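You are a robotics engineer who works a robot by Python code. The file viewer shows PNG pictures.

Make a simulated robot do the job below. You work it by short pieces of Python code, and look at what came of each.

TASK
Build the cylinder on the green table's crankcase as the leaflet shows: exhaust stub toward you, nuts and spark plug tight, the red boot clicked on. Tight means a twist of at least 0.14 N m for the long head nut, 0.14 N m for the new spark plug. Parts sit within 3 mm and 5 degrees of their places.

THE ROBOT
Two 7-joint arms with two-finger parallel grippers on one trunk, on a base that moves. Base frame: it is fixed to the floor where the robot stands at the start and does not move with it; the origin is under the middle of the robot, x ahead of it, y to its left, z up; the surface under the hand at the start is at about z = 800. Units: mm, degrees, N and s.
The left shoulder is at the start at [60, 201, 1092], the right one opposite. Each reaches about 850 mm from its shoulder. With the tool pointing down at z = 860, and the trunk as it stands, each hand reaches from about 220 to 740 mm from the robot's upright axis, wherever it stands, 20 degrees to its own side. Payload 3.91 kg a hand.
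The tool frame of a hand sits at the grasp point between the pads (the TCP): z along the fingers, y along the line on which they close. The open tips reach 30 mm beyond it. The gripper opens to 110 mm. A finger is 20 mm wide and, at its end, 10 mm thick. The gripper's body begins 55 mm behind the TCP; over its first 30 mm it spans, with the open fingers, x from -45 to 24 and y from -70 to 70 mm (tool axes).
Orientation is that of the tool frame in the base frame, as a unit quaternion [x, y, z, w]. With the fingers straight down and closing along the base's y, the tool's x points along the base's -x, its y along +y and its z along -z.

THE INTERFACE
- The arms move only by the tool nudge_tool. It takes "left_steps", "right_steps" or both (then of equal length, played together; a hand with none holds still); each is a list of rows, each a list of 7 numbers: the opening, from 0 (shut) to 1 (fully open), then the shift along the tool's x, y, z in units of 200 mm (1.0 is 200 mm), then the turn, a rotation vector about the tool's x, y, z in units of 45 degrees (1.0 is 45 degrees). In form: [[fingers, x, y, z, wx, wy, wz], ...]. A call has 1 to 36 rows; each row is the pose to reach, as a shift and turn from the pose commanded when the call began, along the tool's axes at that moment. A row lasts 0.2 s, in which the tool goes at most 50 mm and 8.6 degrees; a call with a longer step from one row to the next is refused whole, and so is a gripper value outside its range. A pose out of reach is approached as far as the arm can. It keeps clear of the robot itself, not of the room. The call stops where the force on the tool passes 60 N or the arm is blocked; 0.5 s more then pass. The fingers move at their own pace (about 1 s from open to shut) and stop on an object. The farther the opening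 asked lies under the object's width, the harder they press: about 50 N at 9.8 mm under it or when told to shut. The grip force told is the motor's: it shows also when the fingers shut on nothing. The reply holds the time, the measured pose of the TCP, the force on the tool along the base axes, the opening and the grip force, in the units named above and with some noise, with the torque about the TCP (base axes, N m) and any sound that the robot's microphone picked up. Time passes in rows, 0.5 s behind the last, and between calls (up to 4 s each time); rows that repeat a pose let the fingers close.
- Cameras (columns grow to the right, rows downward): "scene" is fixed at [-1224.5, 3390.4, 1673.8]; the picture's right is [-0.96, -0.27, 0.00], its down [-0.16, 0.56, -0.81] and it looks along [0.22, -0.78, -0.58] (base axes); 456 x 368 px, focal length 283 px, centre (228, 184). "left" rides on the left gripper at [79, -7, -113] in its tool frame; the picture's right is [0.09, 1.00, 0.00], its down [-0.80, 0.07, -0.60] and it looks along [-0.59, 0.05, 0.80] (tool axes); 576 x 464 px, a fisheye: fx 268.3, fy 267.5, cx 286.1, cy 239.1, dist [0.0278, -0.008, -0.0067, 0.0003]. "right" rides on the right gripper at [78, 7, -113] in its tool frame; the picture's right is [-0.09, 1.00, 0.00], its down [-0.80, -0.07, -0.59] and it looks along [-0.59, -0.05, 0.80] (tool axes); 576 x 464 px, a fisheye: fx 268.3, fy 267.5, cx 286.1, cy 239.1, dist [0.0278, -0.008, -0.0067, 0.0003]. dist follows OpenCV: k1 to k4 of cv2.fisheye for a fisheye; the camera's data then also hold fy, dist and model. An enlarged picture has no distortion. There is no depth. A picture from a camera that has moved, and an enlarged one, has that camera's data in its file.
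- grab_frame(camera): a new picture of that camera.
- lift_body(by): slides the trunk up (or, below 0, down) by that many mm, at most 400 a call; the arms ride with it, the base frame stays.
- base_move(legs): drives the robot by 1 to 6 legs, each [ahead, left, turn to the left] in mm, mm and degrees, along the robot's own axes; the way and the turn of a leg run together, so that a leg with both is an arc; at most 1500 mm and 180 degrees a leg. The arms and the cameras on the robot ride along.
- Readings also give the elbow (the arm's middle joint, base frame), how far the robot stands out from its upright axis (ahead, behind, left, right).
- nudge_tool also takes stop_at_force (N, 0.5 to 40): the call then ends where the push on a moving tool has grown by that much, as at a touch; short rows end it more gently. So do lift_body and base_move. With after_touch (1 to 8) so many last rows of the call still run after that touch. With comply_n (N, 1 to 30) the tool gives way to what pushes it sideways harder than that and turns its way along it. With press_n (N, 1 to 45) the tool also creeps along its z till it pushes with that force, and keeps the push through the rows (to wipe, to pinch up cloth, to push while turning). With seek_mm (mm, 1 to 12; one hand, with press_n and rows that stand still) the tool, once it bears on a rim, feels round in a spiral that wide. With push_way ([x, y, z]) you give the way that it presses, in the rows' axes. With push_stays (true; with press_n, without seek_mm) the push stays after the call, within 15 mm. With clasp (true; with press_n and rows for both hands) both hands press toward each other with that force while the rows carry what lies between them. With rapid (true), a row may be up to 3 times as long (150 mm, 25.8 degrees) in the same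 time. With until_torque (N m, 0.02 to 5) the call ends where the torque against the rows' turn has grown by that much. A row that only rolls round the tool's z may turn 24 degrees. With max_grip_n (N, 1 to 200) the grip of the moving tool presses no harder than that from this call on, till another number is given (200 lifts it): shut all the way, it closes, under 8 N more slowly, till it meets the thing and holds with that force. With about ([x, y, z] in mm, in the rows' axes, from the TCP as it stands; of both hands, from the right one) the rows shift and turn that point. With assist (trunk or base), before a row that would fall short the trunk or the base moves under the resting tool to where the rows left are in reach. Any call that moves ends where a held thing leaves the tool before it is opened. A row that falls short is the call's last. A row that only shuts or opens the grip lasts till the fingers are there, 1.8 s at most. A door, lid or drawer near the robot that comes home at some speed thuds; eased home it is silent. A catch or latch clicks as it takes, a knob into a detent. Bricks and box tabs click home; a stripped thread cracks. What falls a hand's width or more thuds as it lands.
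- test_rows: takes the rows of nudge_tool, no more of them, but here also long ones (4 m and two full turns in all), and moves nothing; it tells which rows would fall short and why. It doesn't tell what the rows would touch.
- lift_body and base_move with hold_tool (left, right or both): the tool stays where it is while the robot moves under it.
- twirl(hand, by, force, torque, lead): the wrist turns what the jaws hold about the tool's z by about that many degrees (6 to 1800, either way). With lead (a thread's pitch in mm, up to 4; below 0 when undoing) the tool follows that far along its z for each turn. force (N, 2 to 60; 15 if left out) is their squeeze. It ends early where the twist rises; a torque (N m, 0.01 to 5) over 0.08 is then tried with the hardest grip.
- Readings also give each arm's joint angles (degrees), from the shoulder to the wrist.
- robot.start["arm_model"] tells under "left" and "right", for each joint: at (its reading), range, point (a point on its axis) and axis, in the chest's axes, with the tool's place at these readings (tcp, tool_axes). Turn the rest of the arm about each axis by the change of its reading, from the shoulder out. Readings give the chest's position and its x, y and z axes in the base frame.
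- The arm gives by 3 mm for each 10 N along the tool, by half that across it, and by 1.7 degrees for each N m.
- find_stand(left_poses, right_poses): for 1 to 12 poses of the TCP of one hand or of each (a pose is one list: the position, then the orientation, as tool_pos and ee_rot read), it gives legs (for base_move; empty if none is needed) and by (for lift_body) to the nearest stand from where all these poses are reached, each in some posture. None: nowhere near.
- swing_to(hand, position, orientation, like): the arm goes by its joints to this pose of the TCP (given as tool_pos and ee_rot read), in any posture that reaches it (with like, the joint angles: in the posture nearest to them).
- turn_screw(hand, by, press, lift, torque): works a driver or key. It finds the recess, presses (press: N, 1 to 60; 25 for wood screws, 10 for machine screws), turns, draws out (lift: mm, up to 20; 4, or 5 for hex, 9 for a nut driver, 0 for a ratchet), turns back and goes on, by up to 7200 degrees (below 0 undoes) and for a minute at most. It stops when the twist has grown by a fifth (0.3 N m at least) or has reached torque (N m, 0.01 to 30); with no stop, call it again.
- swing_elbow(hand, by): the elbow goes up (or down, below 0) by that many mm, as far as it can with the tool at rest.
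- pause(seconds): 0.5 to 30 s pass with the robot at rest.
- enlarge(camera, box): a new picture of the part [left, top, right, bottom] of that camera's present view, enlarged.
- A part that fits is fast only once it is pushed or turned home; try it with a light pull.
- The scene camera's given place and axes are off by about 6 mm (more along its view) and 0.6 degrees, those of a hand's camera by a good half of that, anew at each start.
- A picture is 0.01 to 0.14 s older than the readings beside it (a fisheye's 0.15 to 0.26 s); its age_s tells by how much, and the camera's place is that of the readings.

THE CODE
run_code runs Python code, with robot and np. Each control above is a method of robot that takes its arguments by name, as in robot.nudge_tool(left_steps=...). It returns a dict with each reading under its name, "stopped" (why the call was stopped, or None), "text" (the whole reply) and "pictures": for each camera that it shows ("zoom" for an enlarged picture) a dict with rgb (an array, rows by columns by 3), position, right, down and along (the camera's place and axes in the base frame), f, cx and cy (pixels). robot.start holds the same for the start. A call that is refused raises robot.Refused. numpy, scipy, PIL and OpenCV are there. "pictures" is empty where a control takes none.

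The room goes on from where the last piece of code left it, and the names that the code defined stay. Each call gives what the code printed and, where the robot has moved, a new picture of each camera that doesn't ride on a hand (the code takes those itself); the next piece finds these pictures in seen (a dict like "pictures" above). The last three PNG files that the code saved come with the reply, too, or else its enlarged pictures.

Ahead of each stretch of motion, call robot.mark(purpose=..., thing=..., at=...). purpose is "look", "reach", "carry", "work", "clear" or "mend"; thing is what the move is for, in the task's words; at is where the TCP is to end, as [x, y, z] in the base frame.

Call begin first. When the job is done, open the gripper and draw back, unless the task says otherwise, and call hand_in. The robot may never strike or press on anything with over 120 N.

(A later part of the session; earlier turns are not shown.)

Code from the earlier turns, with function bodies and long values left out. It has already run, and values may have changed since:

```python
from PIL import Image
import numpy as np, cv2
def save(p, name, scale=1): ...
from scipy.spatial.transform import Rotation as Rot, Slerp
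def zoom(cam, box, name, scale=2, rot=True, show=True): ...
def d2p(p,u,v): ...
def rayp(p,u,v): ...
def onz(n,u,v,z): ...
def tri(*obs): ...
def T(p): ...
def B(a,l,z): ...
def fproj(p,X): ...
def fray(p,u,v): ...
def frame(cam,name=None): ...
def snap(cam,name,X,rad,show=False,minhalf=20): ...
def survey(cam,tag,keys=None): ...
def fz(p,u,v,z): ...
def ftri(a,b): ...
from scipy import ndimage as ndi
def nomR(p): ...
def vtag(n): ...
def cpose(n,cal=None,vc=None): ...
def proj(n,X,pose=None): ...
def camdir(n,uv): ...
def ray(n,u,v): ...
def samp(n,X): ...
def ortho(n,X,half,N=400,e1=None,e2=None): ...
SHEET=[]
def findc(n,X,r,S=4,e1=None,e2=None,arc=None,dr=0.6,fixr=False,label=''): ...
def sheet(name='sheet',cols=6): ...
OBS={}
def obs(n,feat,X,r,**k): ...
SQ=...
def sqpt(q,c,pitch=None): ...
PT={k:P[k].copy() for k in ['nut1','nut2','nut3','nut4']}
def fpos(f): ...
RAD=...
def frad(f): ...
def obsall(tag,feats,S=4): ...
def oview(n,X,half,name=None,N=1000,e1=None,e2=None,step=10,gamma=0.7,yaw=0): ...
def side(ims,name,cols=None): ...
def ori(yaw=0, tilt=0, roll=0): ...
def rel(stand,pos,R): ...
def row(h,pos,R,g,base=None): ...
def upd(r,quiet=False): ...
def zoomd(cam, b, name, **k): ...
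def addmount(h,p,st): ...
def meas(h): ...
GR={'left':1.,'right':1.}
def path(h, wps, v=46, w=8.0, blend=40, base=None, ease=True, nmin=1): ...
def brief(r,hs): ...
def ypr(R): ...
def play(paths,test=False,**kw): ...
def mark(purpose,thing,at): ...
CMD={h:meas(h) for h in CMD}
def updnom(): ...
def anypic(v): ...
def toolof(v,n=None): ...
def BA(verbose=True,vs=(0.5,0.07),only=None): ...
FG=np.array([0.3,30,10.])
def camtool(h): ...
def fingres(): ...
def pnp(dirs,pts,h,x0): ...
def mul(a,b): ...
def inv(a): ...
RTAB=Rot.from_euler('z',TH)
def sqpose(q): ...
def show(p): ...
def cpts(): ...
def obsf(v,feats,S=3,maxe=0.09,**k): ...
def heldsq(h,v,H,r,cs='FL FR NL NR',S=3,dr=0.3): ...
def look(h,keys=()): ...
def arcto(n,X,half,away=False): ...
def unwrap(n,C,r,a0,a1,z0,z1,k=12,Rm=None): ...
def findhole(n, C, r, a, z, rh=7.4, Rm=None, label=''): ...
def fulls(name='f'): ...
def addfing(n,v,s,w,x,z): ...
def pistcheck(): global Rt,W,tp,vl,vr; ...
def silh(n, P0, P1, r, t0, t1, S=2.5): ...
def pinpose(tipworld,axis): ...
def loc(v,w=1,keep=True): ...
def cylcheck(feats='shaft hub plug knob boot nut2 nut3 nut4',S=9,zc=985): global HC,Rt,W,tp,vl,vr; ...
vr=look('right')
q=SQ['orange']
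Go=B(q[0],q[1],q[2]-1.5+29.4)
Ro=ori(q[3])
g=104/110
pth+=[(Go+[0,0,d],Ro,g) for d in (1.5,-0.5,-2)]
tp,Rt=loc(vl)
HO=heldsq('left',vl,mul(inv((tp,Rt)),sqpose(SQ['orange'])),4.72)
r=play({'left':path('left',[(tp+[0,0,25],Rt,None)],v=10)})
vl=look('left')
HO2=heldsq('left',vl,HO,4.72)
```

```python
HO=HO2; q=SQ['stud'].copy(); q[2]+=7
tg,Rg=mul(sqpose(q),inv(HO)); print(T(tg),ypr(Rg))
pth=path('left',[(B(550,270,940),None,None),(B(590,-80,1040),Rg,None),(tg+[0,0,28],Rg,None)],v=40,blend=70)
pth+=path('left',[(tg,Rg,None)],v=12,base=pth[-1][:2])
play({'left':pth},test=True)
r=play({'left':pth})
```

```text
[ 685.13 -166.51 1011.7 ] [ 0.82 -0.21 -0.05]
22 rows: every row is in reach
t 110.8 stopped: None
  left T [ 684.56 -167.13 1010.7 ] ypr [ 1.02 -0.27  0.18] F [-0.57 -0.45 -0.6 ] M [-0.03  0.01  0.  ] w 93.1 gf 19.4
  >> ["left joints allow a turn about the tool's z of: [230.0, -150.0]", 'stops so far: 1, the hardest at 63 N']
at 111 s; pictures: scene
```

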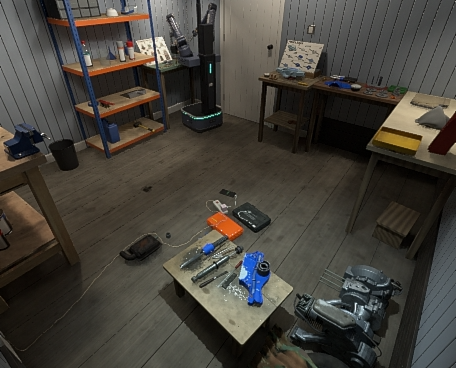

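```python
vl=look('left'); vr=look('right'); fulls()
obsf(vl,'shaft nut1 nut2 head.FR head.NR',S=4); tp,Rt=loc(vl)
HO2=heldsq('left',vl,HO,4.72); sheet('s1'); print(show(mul((tp,Rt),HO)),SQ['stud'])
```

```text
L45 n 5 maxres 1.2 TCP [ 685.53 -167.18 1009.77] [ 1.09 -0.23  0.25]
held: err 0.01 [ 0.05 -0.   27.98]
ALz [ 685.35 -167.07  981.87]  rot(A,L,z) [0.3  0.02 1.09] [ 684.95 -166.54  976.79    0.82]
at 111 s; pictures: f.png, s1.png
```

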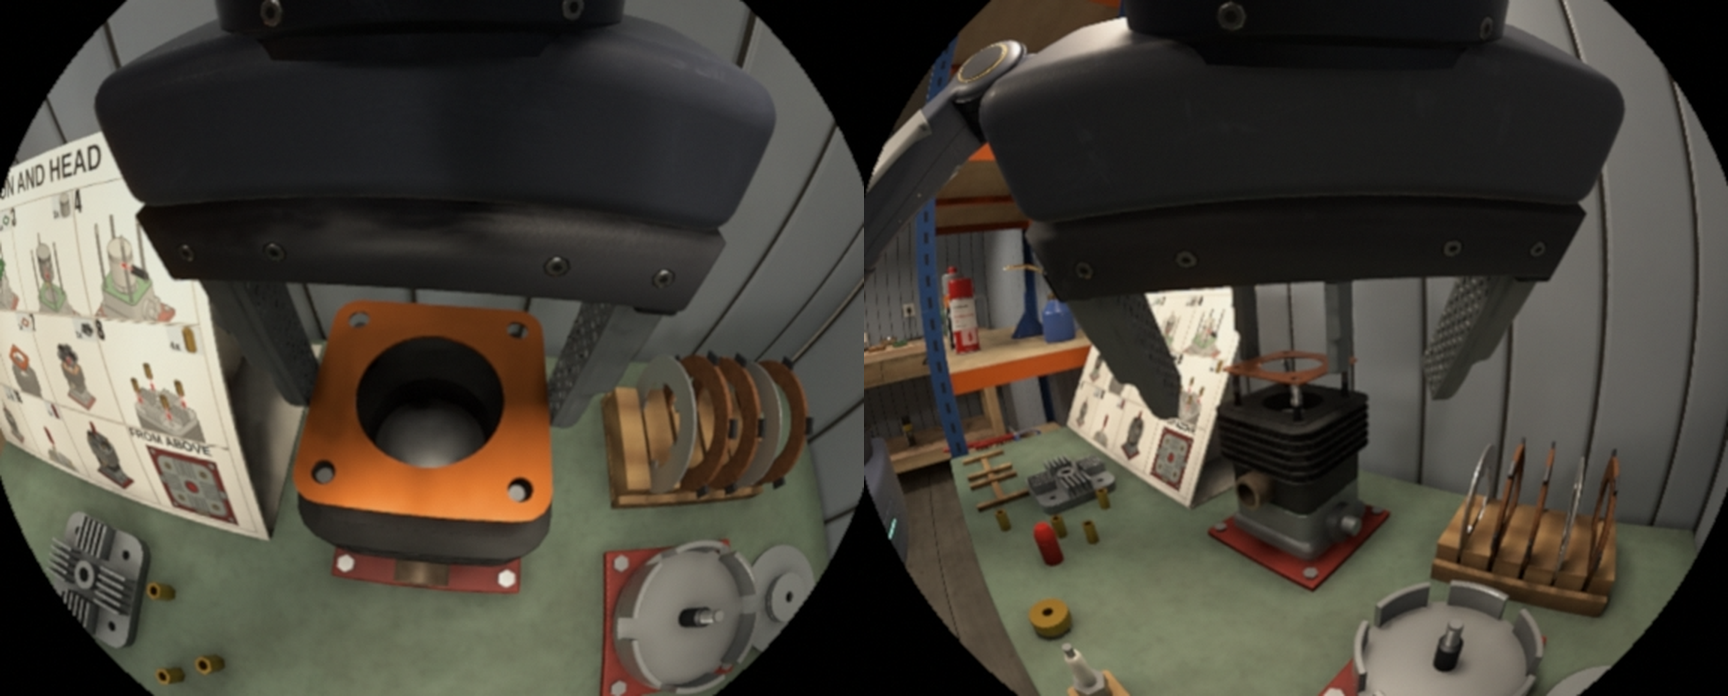

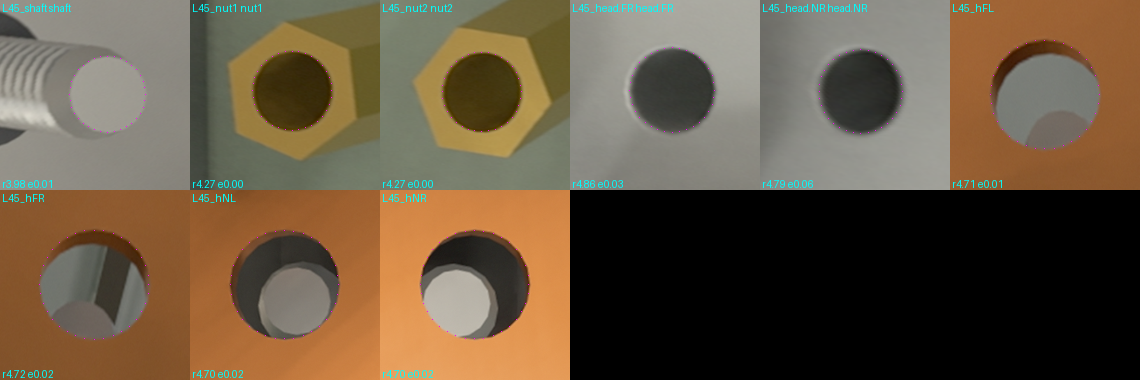

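```python
CMD['left']=(tp,Rt); p1=tp+B(-0.4,0.3,0)
ds=[2,4,6.5,10,14.5,19,23.5,27.5,30.5,33]
r=play({'left':[(p1-[0,0,d],Rt,0.) for d in ds]},stop_at_force=5)
```

```text
t 113.2 stopped: None
  left T [ 684.57 -166.37  977.6 ] ypr [ 1.02 -0.27  0.18] F [0.76 0.52 0.  ] M [-0.03  0.03  0.01] w 93.1 gf 18.6
  >> ["left joints allow a turn about the tool's z of: [230.0, -150.0]", 'stops so far: 1, the hardest at 63 N']
at 113 s; pictures: scene
```

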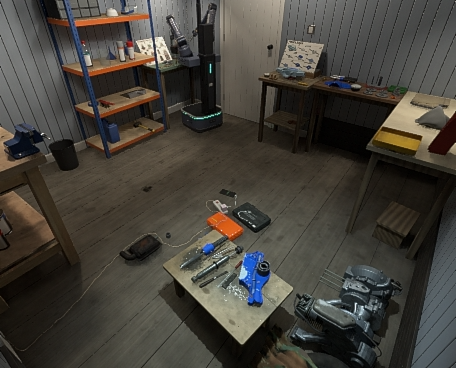

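```python
vl=look('left'); vr=look('right')
obsf(vl,'shaft nut1 stud.NL stud.NR',S=4); tp,Rt=loc(vl); SHEET.clear(); print(show(mul((tp,Rt),HO)))
snap('right',vr+'_c',B(685,-166,950),75,show=True)
Hc=fpos('head.C'); yh=SQ['head'][3]
side([oview(n,Hc+[0,0,16],60,yaw=yh,N=840,step=10) for n in ('L1_head','R0_head')],'o1')
PT['boss']=Hc+[0,0,13]; RAD['boss']=7.3
for n in ('L1_head','L0_head','R1_head'): print(obs(n,'boss',PT['boss'],7.3)[1:], findc(n,PT['boss'],13,S=2,dr=1)[1:])
def trif(f):
    A=np.zeros((3,3));b=np.zeros(3)
    for (v,ff),(n,u) in OBS.items():
        if ff==f: o,Rm=cpose(n); d=Rm@u; M=np.eye(3)-np.outer(d,d);A+=M;b+=M@o
    return np.linalg.solve(A,b)
PT['boss']=trif('boss'); print(T(PT['boss']),T(Hc)); sheet('s1')
```

```text
L47 n 4 maxres 2.0 TCP [ 684.91 -166.07  978.08] [ 1.1  -0.15  0.27]
ALz [ 684.76 -165.94  950.17]  rot(A,L,z) [ 0.32 -0.06  1.1 ]
(np.float64(7.251307241127813), np.float64(0.004024423178856651)) (np.float64(13.048779819899638), np.float64(0.04853312604045712))
(np.float64(7.232113171561496), np.float64(0.001307131182907817)) (np.float64(13.391654278504173), np.float64(0.14241845625140837))
(np.float64(7.201223925898514), np.float64(0.03164069143557846)) (np.float64(13.53277138723434), np.float64(0.09820872065056374))
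[540.39 123.46 826.43] [540.35 123.43 814.14]
at 113 s; pictures: R48_c.png, o1.png, s1.png
```

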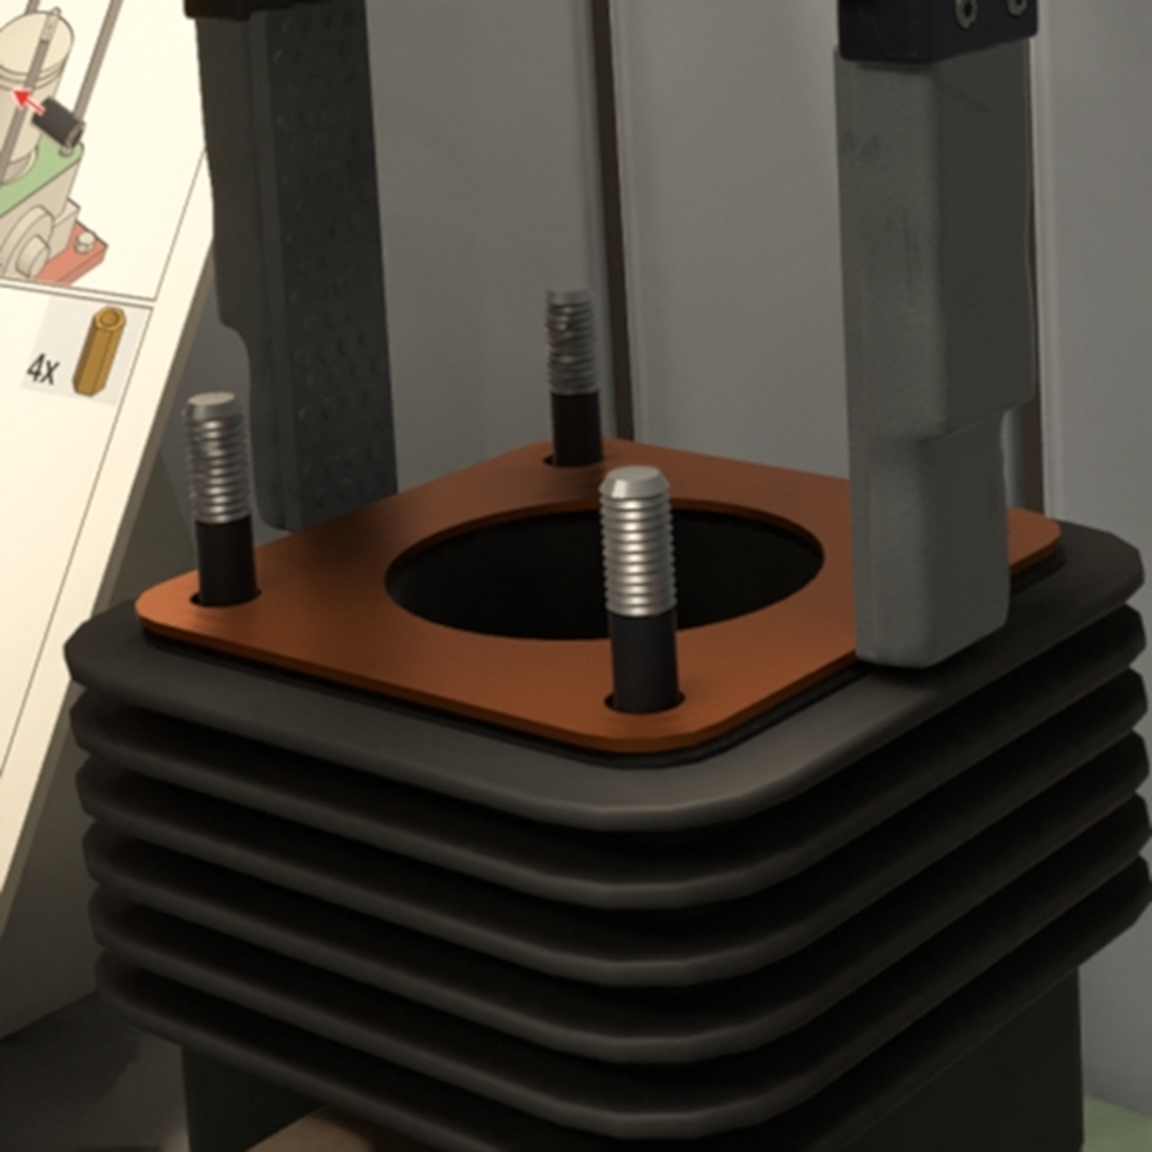

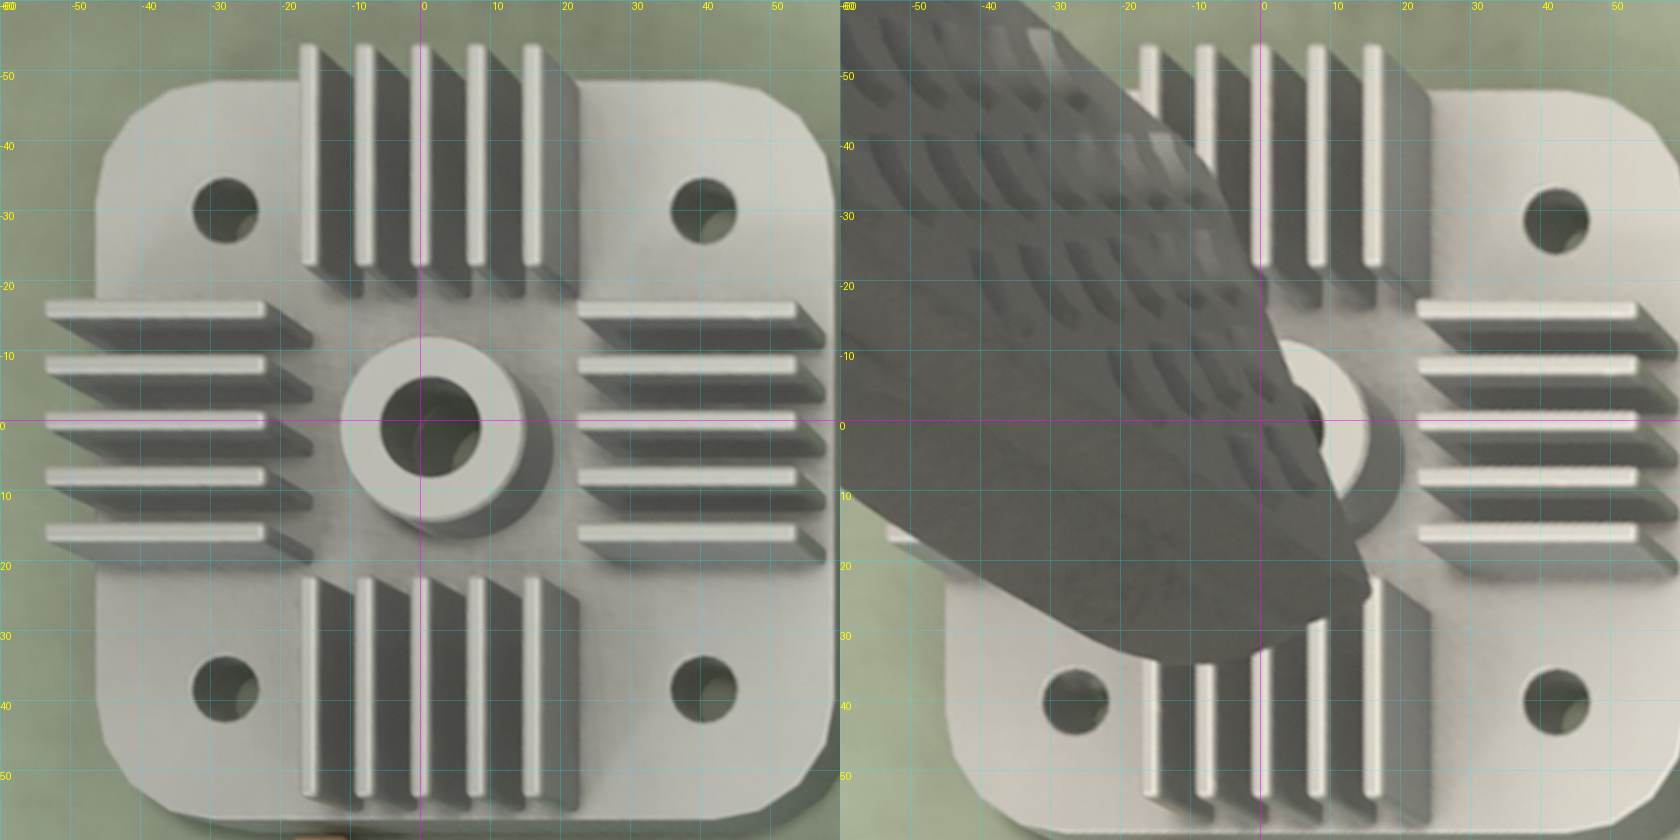

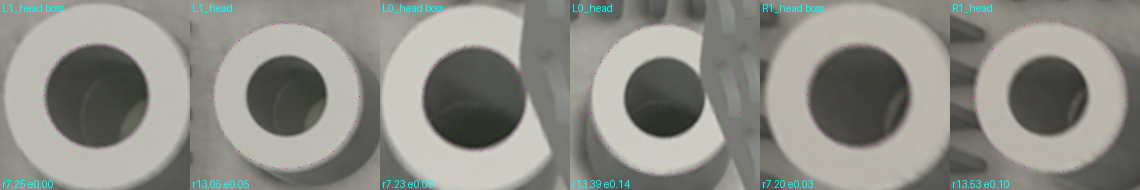

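```python
CMD['left']=(tp,Rt); GR['left']=1.
q=SQ['head']; Gh=B(q[0],q[1],q[2]+2.5+29.4); Rh=ori(q[3])
mark('clear','orange head gasket',tp+[0,0,60])
p0=tp-[0,0,1]
pth=[(p0,Rt,1.),(p0,Rt,1.)]+path('left',[(tp+[0,0,75],None,None),(B(570,-60,1030),Rh,None),(Gh+[0,0,85],None,None),(Gh+[0,0,45],None,None)],v=40,blend=35)
pth+=path('left',[(Gh+[0,0,20],Rh,None)],v=13,base=pth[-1][:2])
print([tuple(np.round(T(p[0])).astype(int).tolist()) for p in pth])
play({'left':pth},test=True)
mark('reach','cylinder head',Gh)
r=play({'left':pth})
```

```text
[(685, -166, 977), (685, -166, 977), (685, -166, 993), (685, -166, 1023), (676, -157, 1046), (652, -136, 1047), (625, -111, 1041), (598, -86, 1036), (576, -59, 1027), (565, -28, 1013), (560, 4, 995), (554, 37, 978), (549, 70, 960), (544, 102, 942), (541, 122, 922), (540, 123, 902), (540, 123, 891), (540, 123, 886), (540, 123, 876), (540, 123, 870), (540, 123, 866)]
21 rows: every row is in reach
t 117.7 stopped: None
  left T [540.58 123.28 865.2 ] ypr [ 0.57 -0.2  -0.16] F [ 0.09  0.04 -0.3 ] M [ 0.02 -0.02  0.04] w 109.9 gf 0.0
  >> ["left joints allow a turn about the tool's z of: [240.0, -230.0]", 'stops so far: 1, the hardest at 63 N']
at 118 s; pictures: scene
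```

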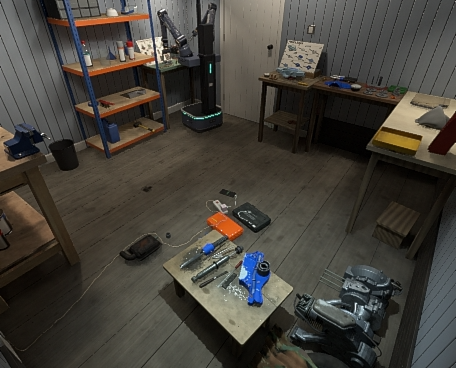

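```python
vl=look('left'); vr=look('right'); fulls(); RAD['boss']=7.25
obsf(vl,'head.FL head.FR head.NL head.NR boss nut2 nut3 nut4',S=4); tp,Rt=loc(vl); sheet('s1'); print(T(Gh))
snap('right',vr+'_c',B(685,-166,950),75,show=True)
```

```text
L49 n 8 maxres 2.1 TCP [541.22 124.99 866.96] [ 0.44 -0.15 -0.18]
[540.35 123.43 846.04]
at 118 s; pictures: f.png, s1.png, R50_c.png
```

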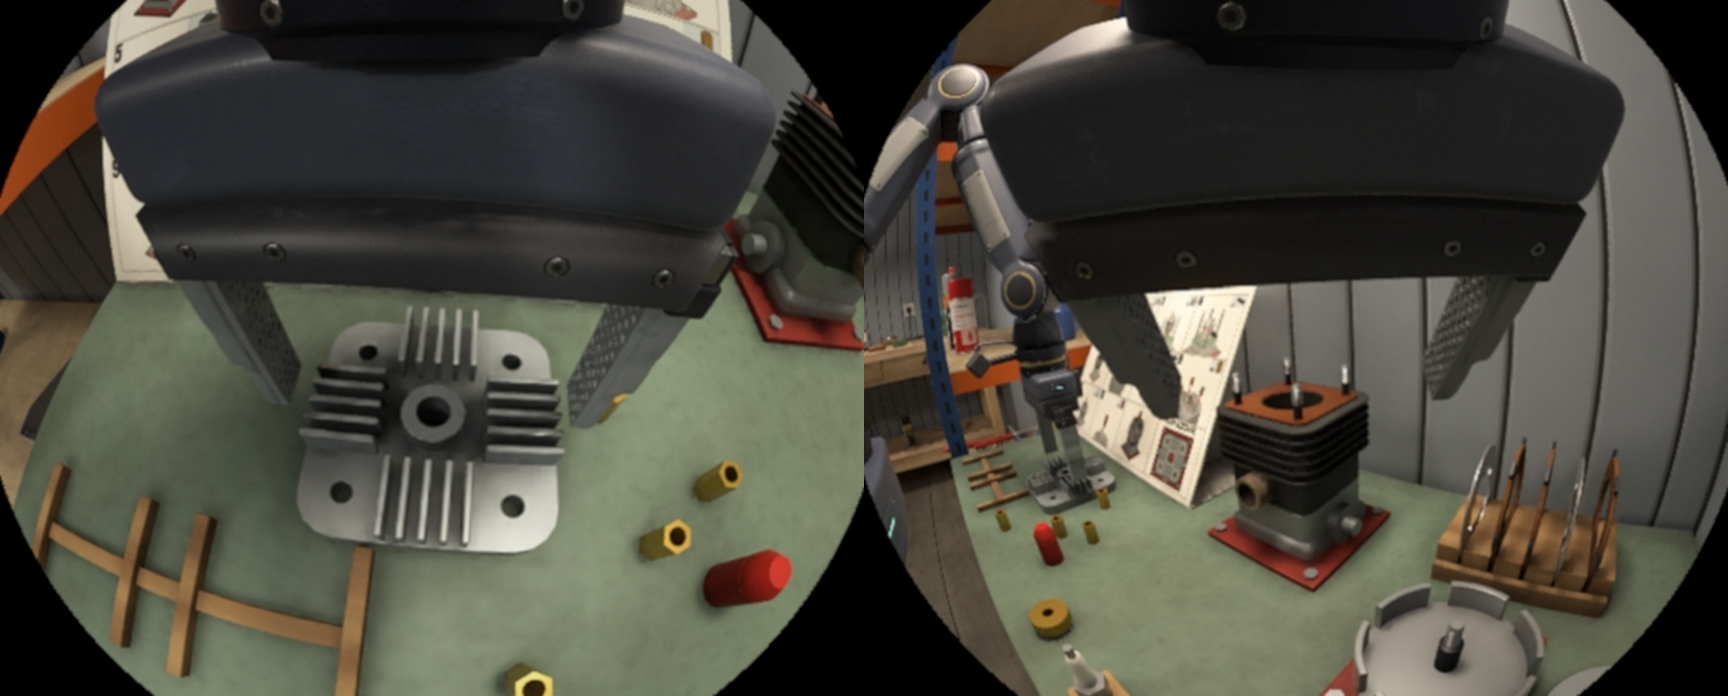

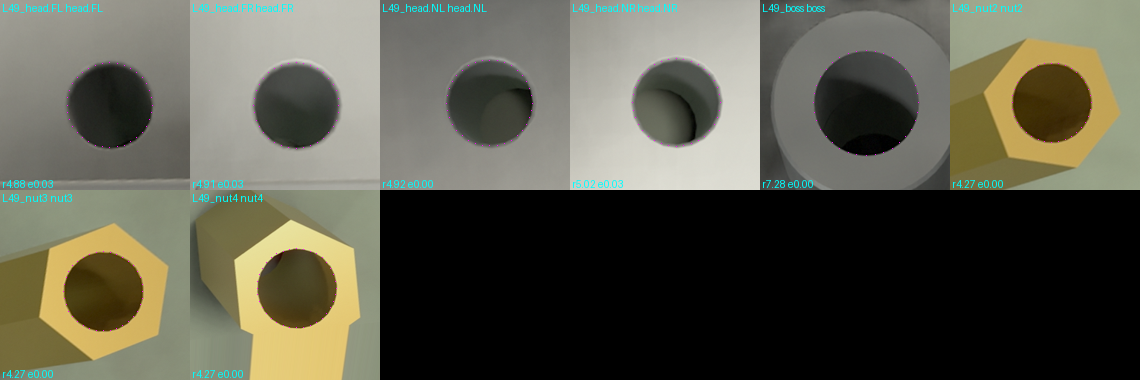

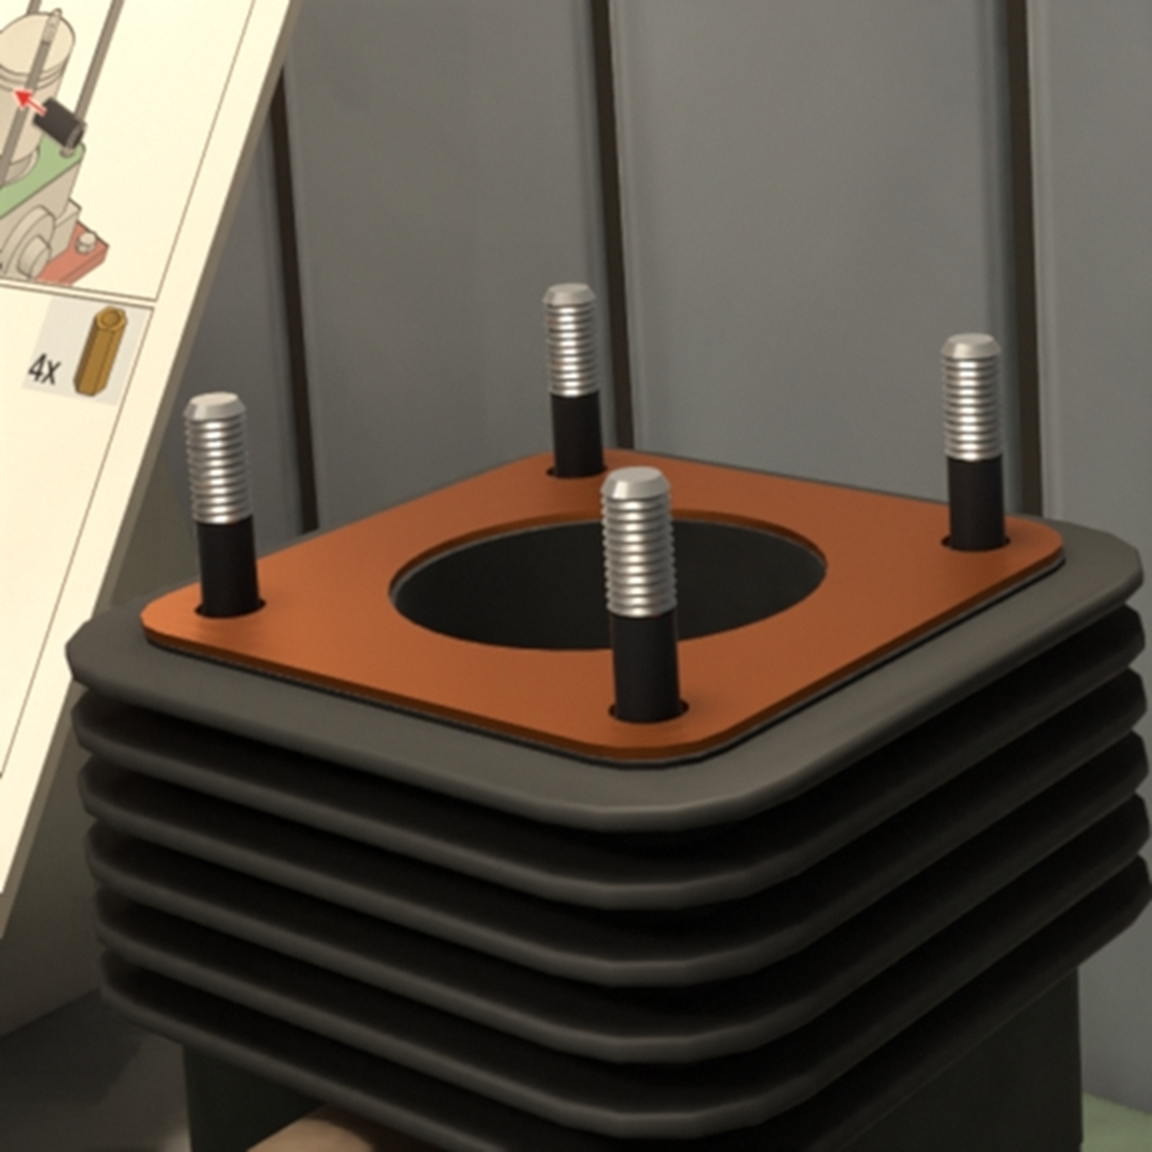

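```python
CMD['left']=(tp,Rt); G2=Gh+B(0,0.15,0)
r=play({'left':[(G2+[0,0,d],Rh,1.) for d in (19,17,15,13,11,8,5,2,0)]},stop_at_force=4)
if not r['stopped']: r=play({'left':[(G2,Rh,0.)]},max_grip_n=40)
```

```text
t 119.9 stopped: None
  left T [540.35 124.38 843.8 ] ypr [ 1.02 -0.2  -0.15] F [-0.24  0.33  2.5 ] M [ 0.15 -0.    0.  ] w 109.9 gf 0.0
  >> ["left joints allow a turn about the tool's z of: [240.0, -230.0]", 'stops so far: 1, the hardest at 63 N']
t 121.2 stopped: None
  left T [540.45 123.88 843.8 ] ypr [0.91 0.18 0.27] F [-2.38  2.16  8.9 ] M [0.41 0.03 0.07] w 108.7 gf 39.7
  >> ["left joints allow a turn about the tool's z of: [240.0, -230.0]", 'stops so far: 1, the hardest at 63 N']
at 121 s; pictures: scene
```

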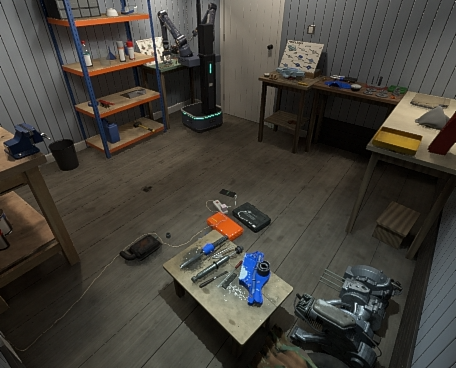

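```python
vl=look('left'); vr=look('right')
obsf(vl,'nut2 nut3 boot',S=4); tp,Rt=loc(vl,w=.5,keep=False)
HH=heldsq('left',vl,mul(inv((tp,Rt)),sqpose(SQ['head'])),4.92); print(show(mul((tp,Rt),HH))); sheet('s1')
ims=[]
for s in (1,-1):
    X=tp+Rt.apply([0,s*54,22]); p=snap('left',f'{vl}_f{s}',X,24); ims.append(Image.fromarray(p['rgb']).resize((800,800),Image.LANCZOS).rotate(180))
side(ims,'o1')
snap('right',vr+'_c',fpos('head.C')+[0,0,10],70,show=True)
```

```text
L51 n 3 maxres 0.6 TCP [539.88 122.9  843.6 ] [0.95 0.17 0.29]
held: err 0.03 [-0.39  0.5  29.26]
ALz [540.34 123.55 814.35]  rot(A,L,z) [ 0.05 -0.03  0.79]
at 121 s; pictures: s1.png, o1.png, R52_c.png
```

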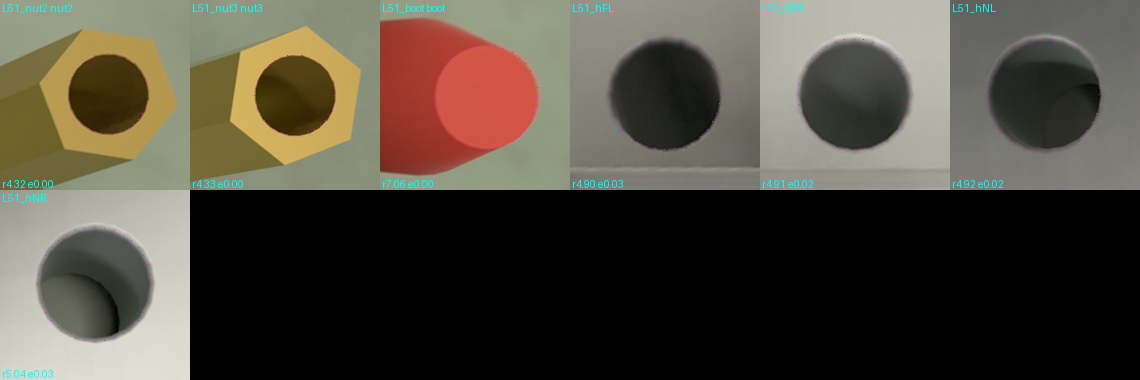

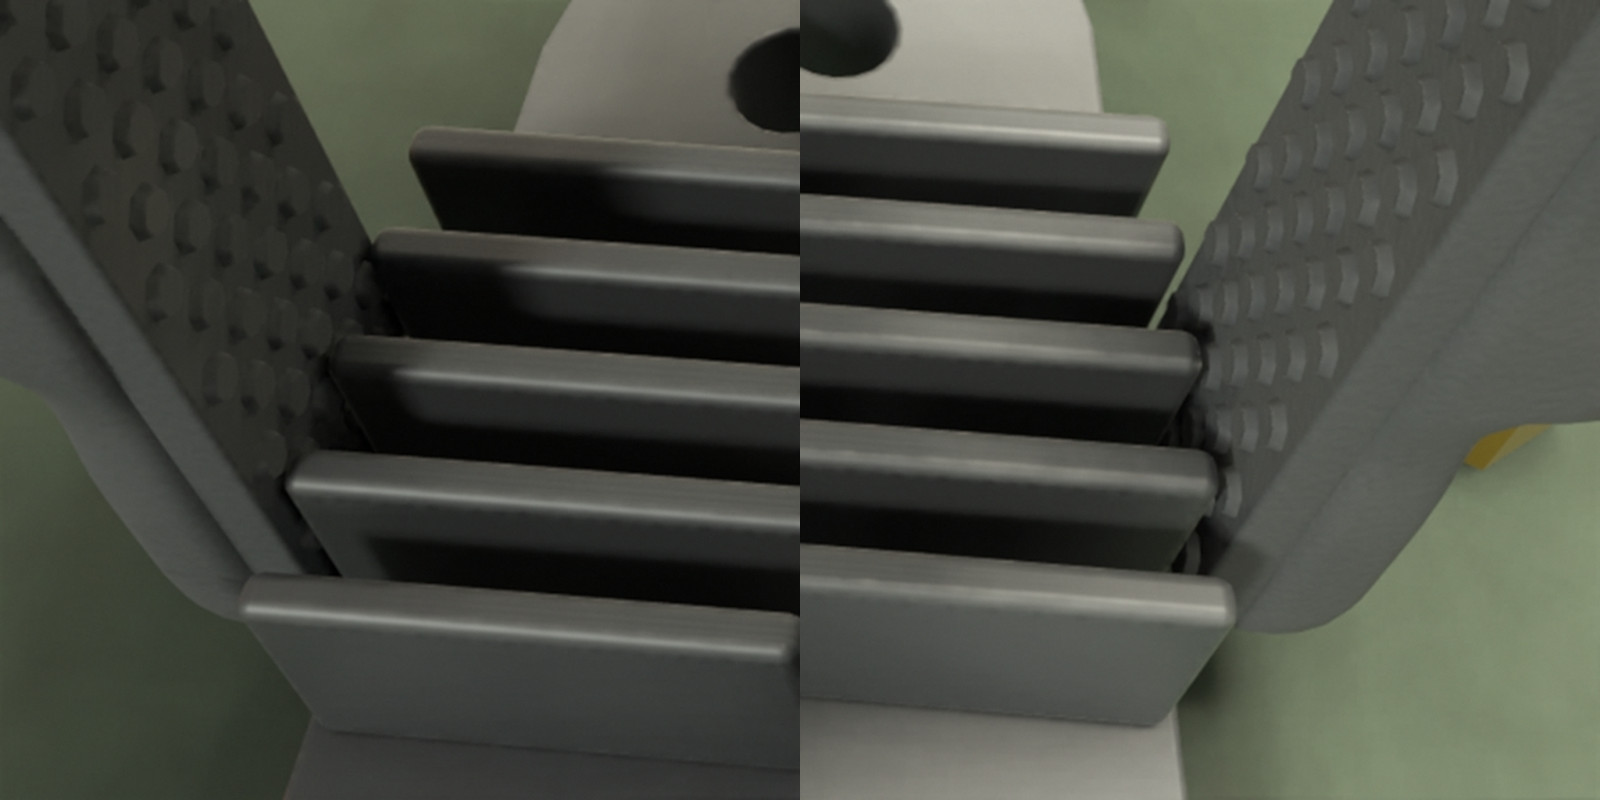

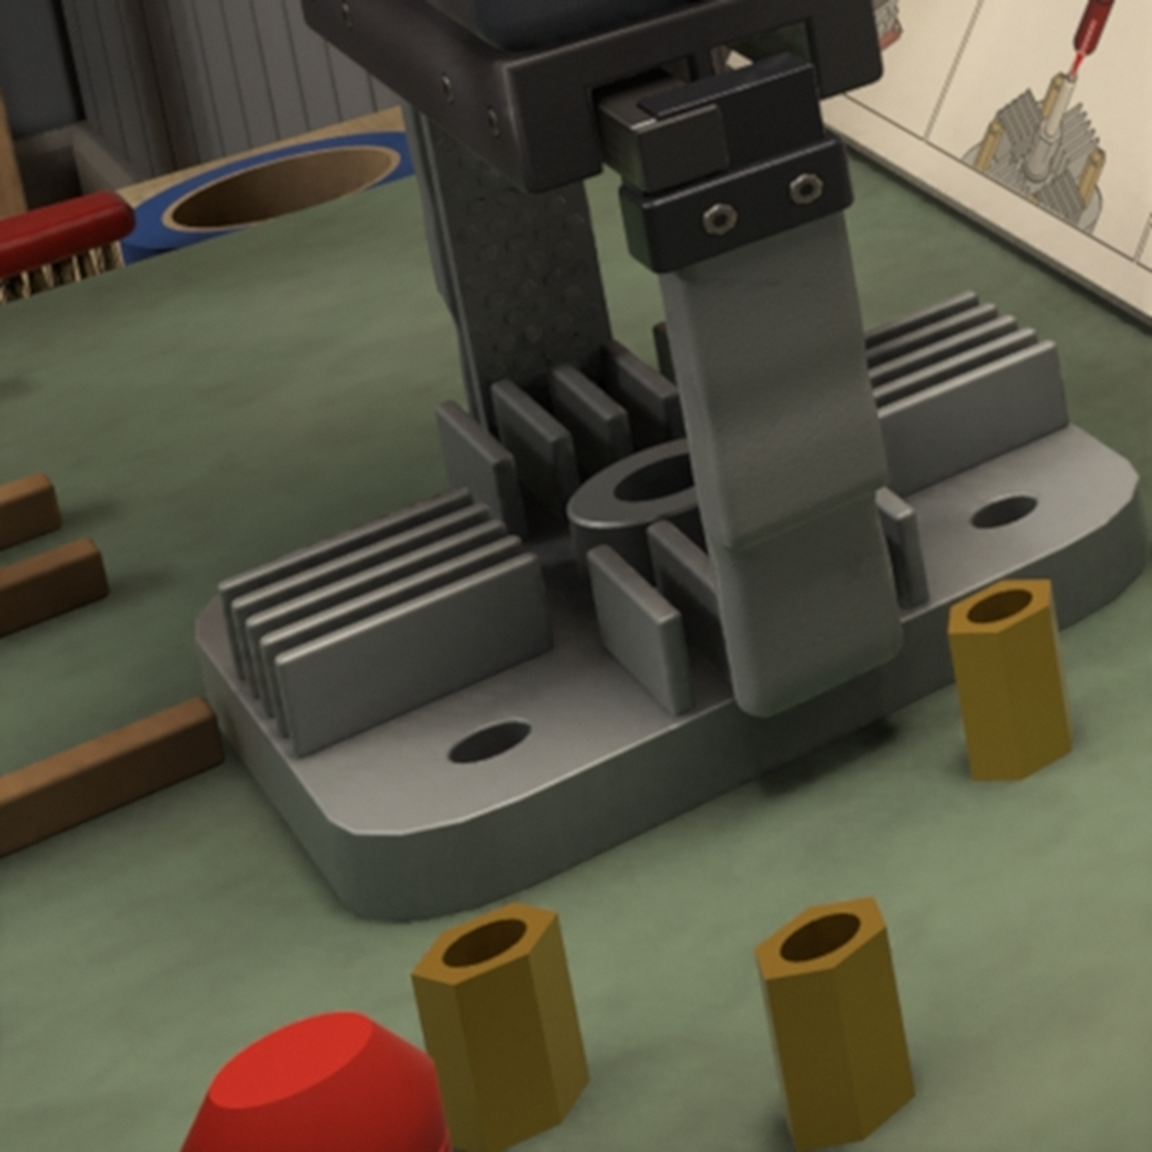

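```python
p0,R0=CMD['left']; p1=p0+B(0.3,0.2,3)
mark('mend','cylinder head',p1)
r=play({'left':[(p0,R0,1.),(p1,R0,1.),(p1,R0,1.),(p1,R0,0.)]},max_grip_n=45)
```

```text
t 124.7 stopped: None
  left T [540.75 122.06 846.1 ] ypr [ 0.91  0.25 -0.07] F [-1.02  0.66  0.1 ] M [-0.12 -0.16 -0.02] w 107.5 gf 49.3
  >> ["left joints allow a turn about the tool's z of: [240.0, -230.0]", 'stops so far: 1, the hardest at 63 N']
at 125 s; pictures: scene
```

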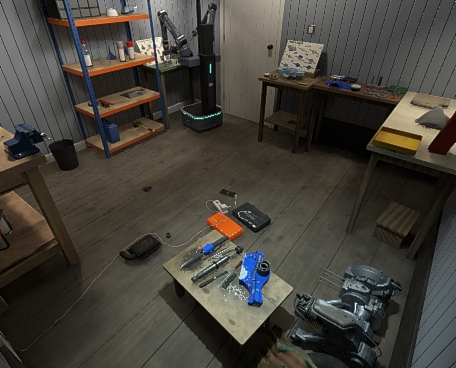

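```python
vl=look('left'); obsf(vl,'nut2 nut3 boot',S=4); tp,Rt=loc(vl,w=.5,keep=False)
HH=heldsq('left',vl,mul(inv((tp,Rt)),sqpose(SQ['head'])),4.92); print(show(mul((tp,Rt),HH))); SHEET.clear()
CMD['left']=(tp,Rot.concatenate([Rt,CMD['left'][1]]).mean())
q=SQ['stud'].copy(); q[2]+=14+7
tg,Rg=mul(sqpose(q),inv(HH)); print(T(tg),ypr(Rg))
pth=path('left',[(tp+[0,0,12],None,None)],v=6,ease=False)
pth+=path('left',[(B(540,110,950),None,None),(B(560,-70,1055),Rg,None),(tg+[0,0,25],Rg,None)],v=36,blend=55,base=pth[-1][:2])
pth+=path('left',[(tg,Rg,None)],v=11,base=pth[-1][:2])
print([tuple(np.round(T(p[0])).astype(int).tolist()) for p in pth])
play({'left':pth},test=True)
mark('carry','cylinder head',tg-[0,0,35])
r=play({'left':pth})
```

```text
L53 n 3 maxres 0.9 TCP [540.55 123.15 846.16] [ 0.92  0.27 -0.08]
held: err 0.03 [-0.09  0.04 31.89]
ALz [540.8  123.15 814.26]  rot(A,L,z) [ 0.02 -0.01  0.76]
[ 684.71 -166.53 1029.68] [ 0.98  0.26 -0.1 ]
[(541, 123, 852), (541, 123, 858), (540, 121, 872), (540, 117, 900), (541, 108, 933), (542, 89, 959), (545, 61, 978), (549, 31, 996), (552, 0, 1014), (556, -31, 1032), (565, -59, 1045), (583, -85, 1053), (608, -107, 1055), (636, -129, 1055), (661, -148, 1055), (677, -160, 1055), (685, -167, 1055), (685, -167, 1051), (685, -167, 1044), (685, -167, 1037), (685, -167, 1032), (685, -167, 1030)]
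22 rows: every row is in reach
t 130.1 stopped: None
  left T [ 685.28 -168.67 1028.8 ] ypr [0.91 0.23 0.04] F [-0.22  0.02 -4.2 ] M [0.01 0.01 0.01] w 107.5 gf 50.2
  >> ["left joints allow a turn about the tool's z of: [230.0, -150.0]", 'stops so far: 1, the hardest at 63 N']
at 130 s; pictures: scene, 728_zoom.png, 729_zoom.png, 730_zoom.png
```

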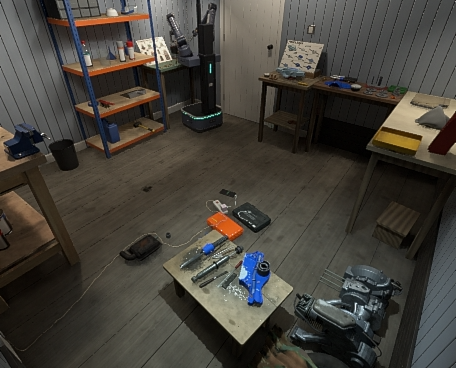

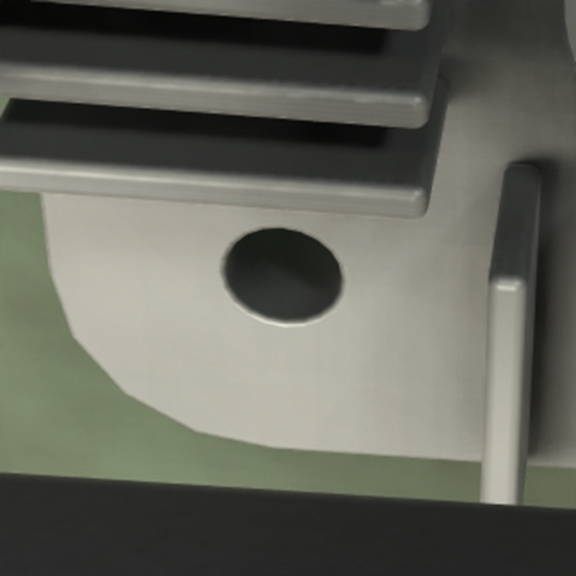

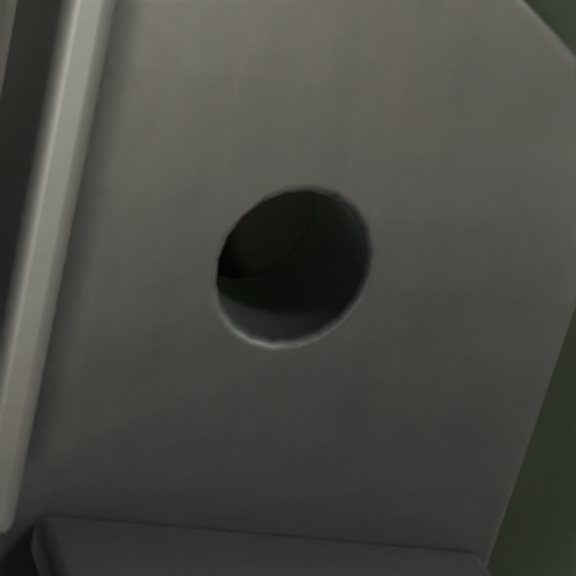

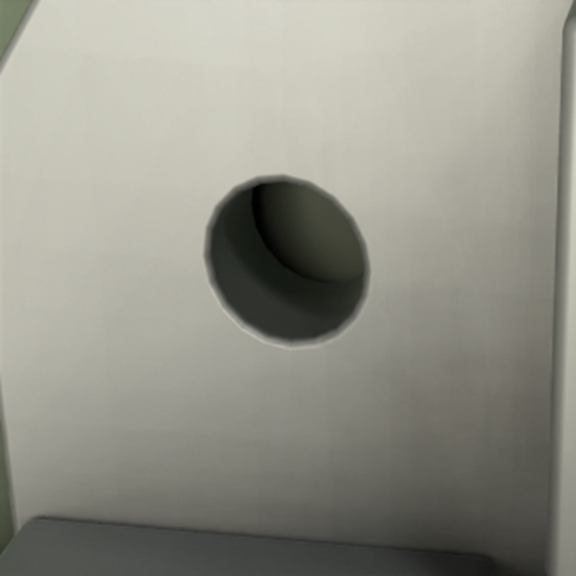

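```python
vl=look('left'); vr=look('right'); fulls()
obsf(vl,'shaft nut1 nut2 nut3',S=4); tp,Rt=loc(vl)
HH=heldsq('left',vl,HH,4.92); sheet('s1'); print(show(mul((tp,Rt),HH)),SQ['stud'])
```

```text
L54 n 4 maxres 1.1 TCP [ 685.85 -168.64 1029.71] [ 0.97  0.28 -0.01]
held: err 0.01 [-0.15  0.04 31.96]
ALz [ 686.16 -168.6   997.75]  rot(A,L,z) [ 0.07 -0.    0.81] [ 684.95 -166.54  976.79    0.82]
at 130 s; pictures: f.png, s1.png
```

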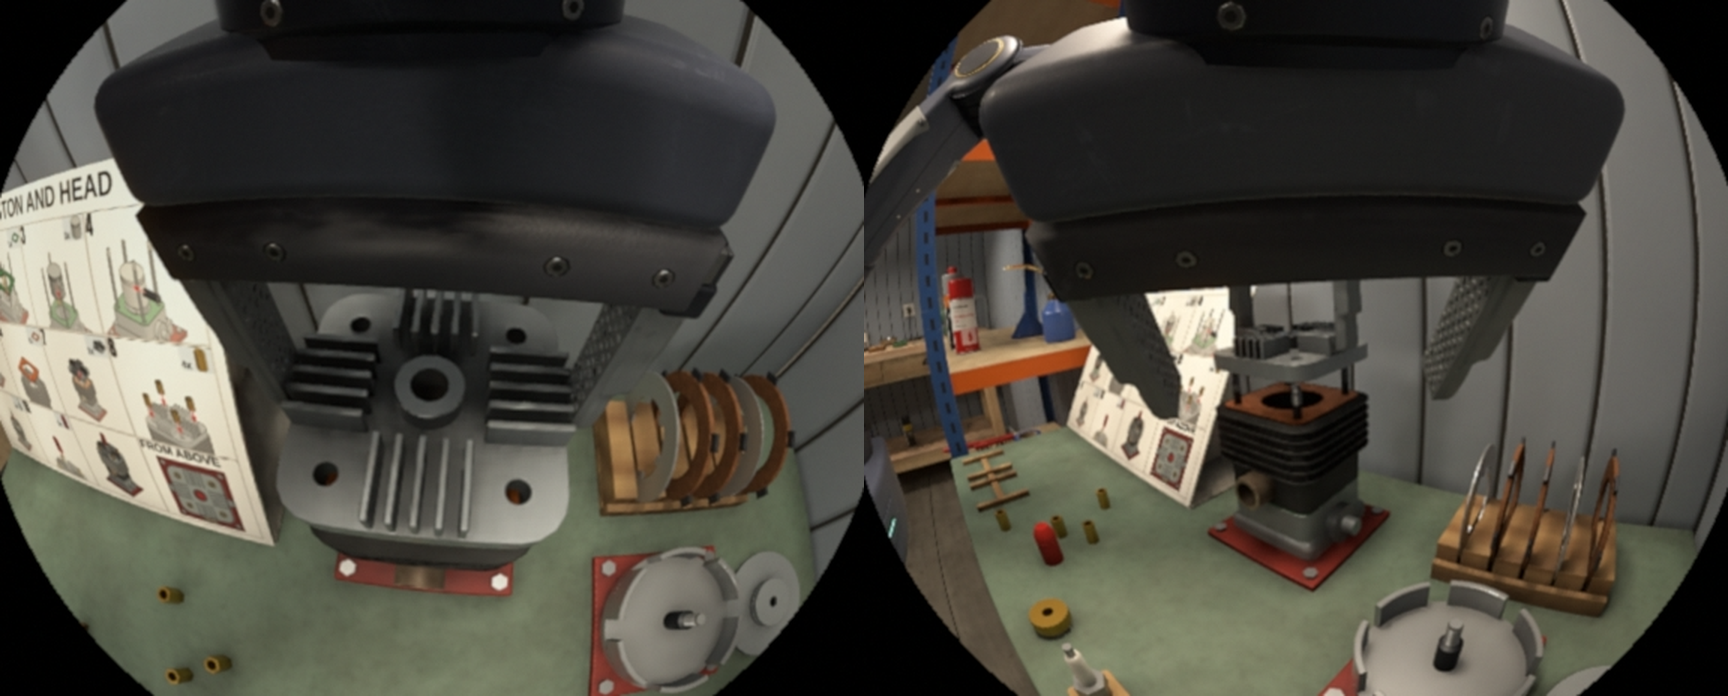

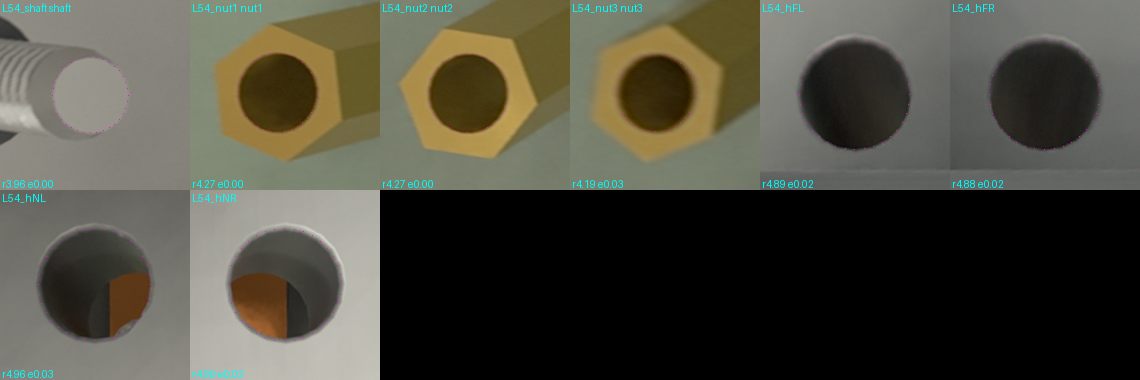

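```python
CMD['left']=(tp,Rt); p1=tp+B(-1.15,1.7,0)
ds=[2,4,6,8,10.5,14,18,22,26,30,33,35.5,37.5,39]
r=play({'left':[(p1-[0,0,d],Rt,0.) for d in ds]},stop_at_force=9)
```

```text
t 133.1 stopped: None
  left T [ 684.09 -166.24  994.6 ] ypr [ 1.02  0.38 -0.16] F [0.85 0.02 3.4 ] M [ 0.13  0.05 -0.02] w 107.5 gf 50.3
  >> ["left joints allow a turn about the tool's z of: [230.0, -150.0]", 'stops so far: 1, the hardest at 63 N']
at 133 s; pictures: scene
```

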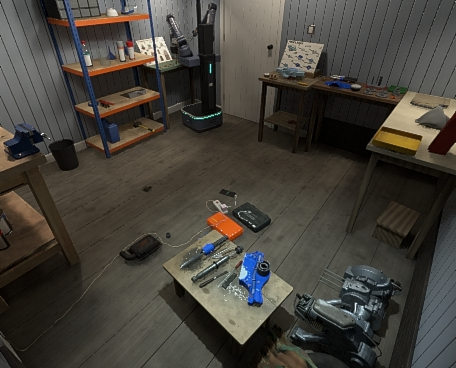

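```python
vl=look('left'); vr=look('right')
obsf(vl,'shaft nut1 stud.NL stud.NR',S=4); tp,Rt=loc(vl,w=.5); SHEET.clear(); print(show(mul((tp,Rt),HH)))
snap('right',vr+'_c',B(685,-166,955),75,show=True)
def hexang(n,X,af=13.0,Rm=None):
    # direction (deg, from +A, CCW) of a flat's normal, mod 60, and the width across flats
    Rm=Rm or RTAB; best=(-1,); t=np.linspace(-.26,.26,15)*af; s=np.linspace(-.7,.7,29)+af/2
    for a in np.arange(0,60,.5):
        ang=np.radians(a+60*np.arange(6)); nn=Rm.apply(np.c_[np.cos(ang),np.sin(ang),0*ang]); tt=Rm.apply(np.c_[-np.sin(ang),np.cos(ang),0*ang])
        Pq=X+(t[None,:,None,None]*tt[:,None,None]+s[None,None,:,None]*nn[:,None,None]).reshape(-1,29,3)
        G=np.linalg.norm(ndi.gaussian_filter1d(samp(n,Pq),2,axis=1,order=1),axis=2).mean(0)
        if G.max()>best[0]: best=(G.max(),a,2*s[G.argmax()])
    return best[1:]
NA={}
for k,ns in dict(nut1=['L1_nut1','L54_nut1'],nut2=['L49_nut2','L1_nutsA'],nut3=['L49_nut3','L1_nutsA'],nut4=['L1_nutsB','L0_nutsB']).items():
    rs=[hexang(n,PT[k]) for n in ns]; NA[k]=rs[0][0]; print(k,T(PT[k]),rs)
```

```text
L56 n 4 maxres 0.7 TCP [ 684.31 -166.22  994.17] [ 0.98  0.34 -0.16]
ALz [ 684.65 -166.27  962.2 ]  rot(A,L,z) [-0.07 -0.07  0.82]
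nut1 [558.85  41.34 824.34] [(np.float64(36.5), np.float64(13.1)), (np.float64(36.5), np.float64(13.1))]
nut2 [515.4  -16.33 824.32] [(np.float64(51.0), np.float64(13.0)), (np.float64(51.0), np.float64(13.2))]
nut3 [489.1   18.4  824.34] [(np.float64(21.5), np.float64(13.1)), (np.float64(21.5), np.float64(13.1))]
nut4 [431.72  77.71 824.39] [(np.float64(35.5), np.float64(13.1)), (np.float64(35.5), np.float64(13.1))]
at 133 s; pictures: R57_c.png
```

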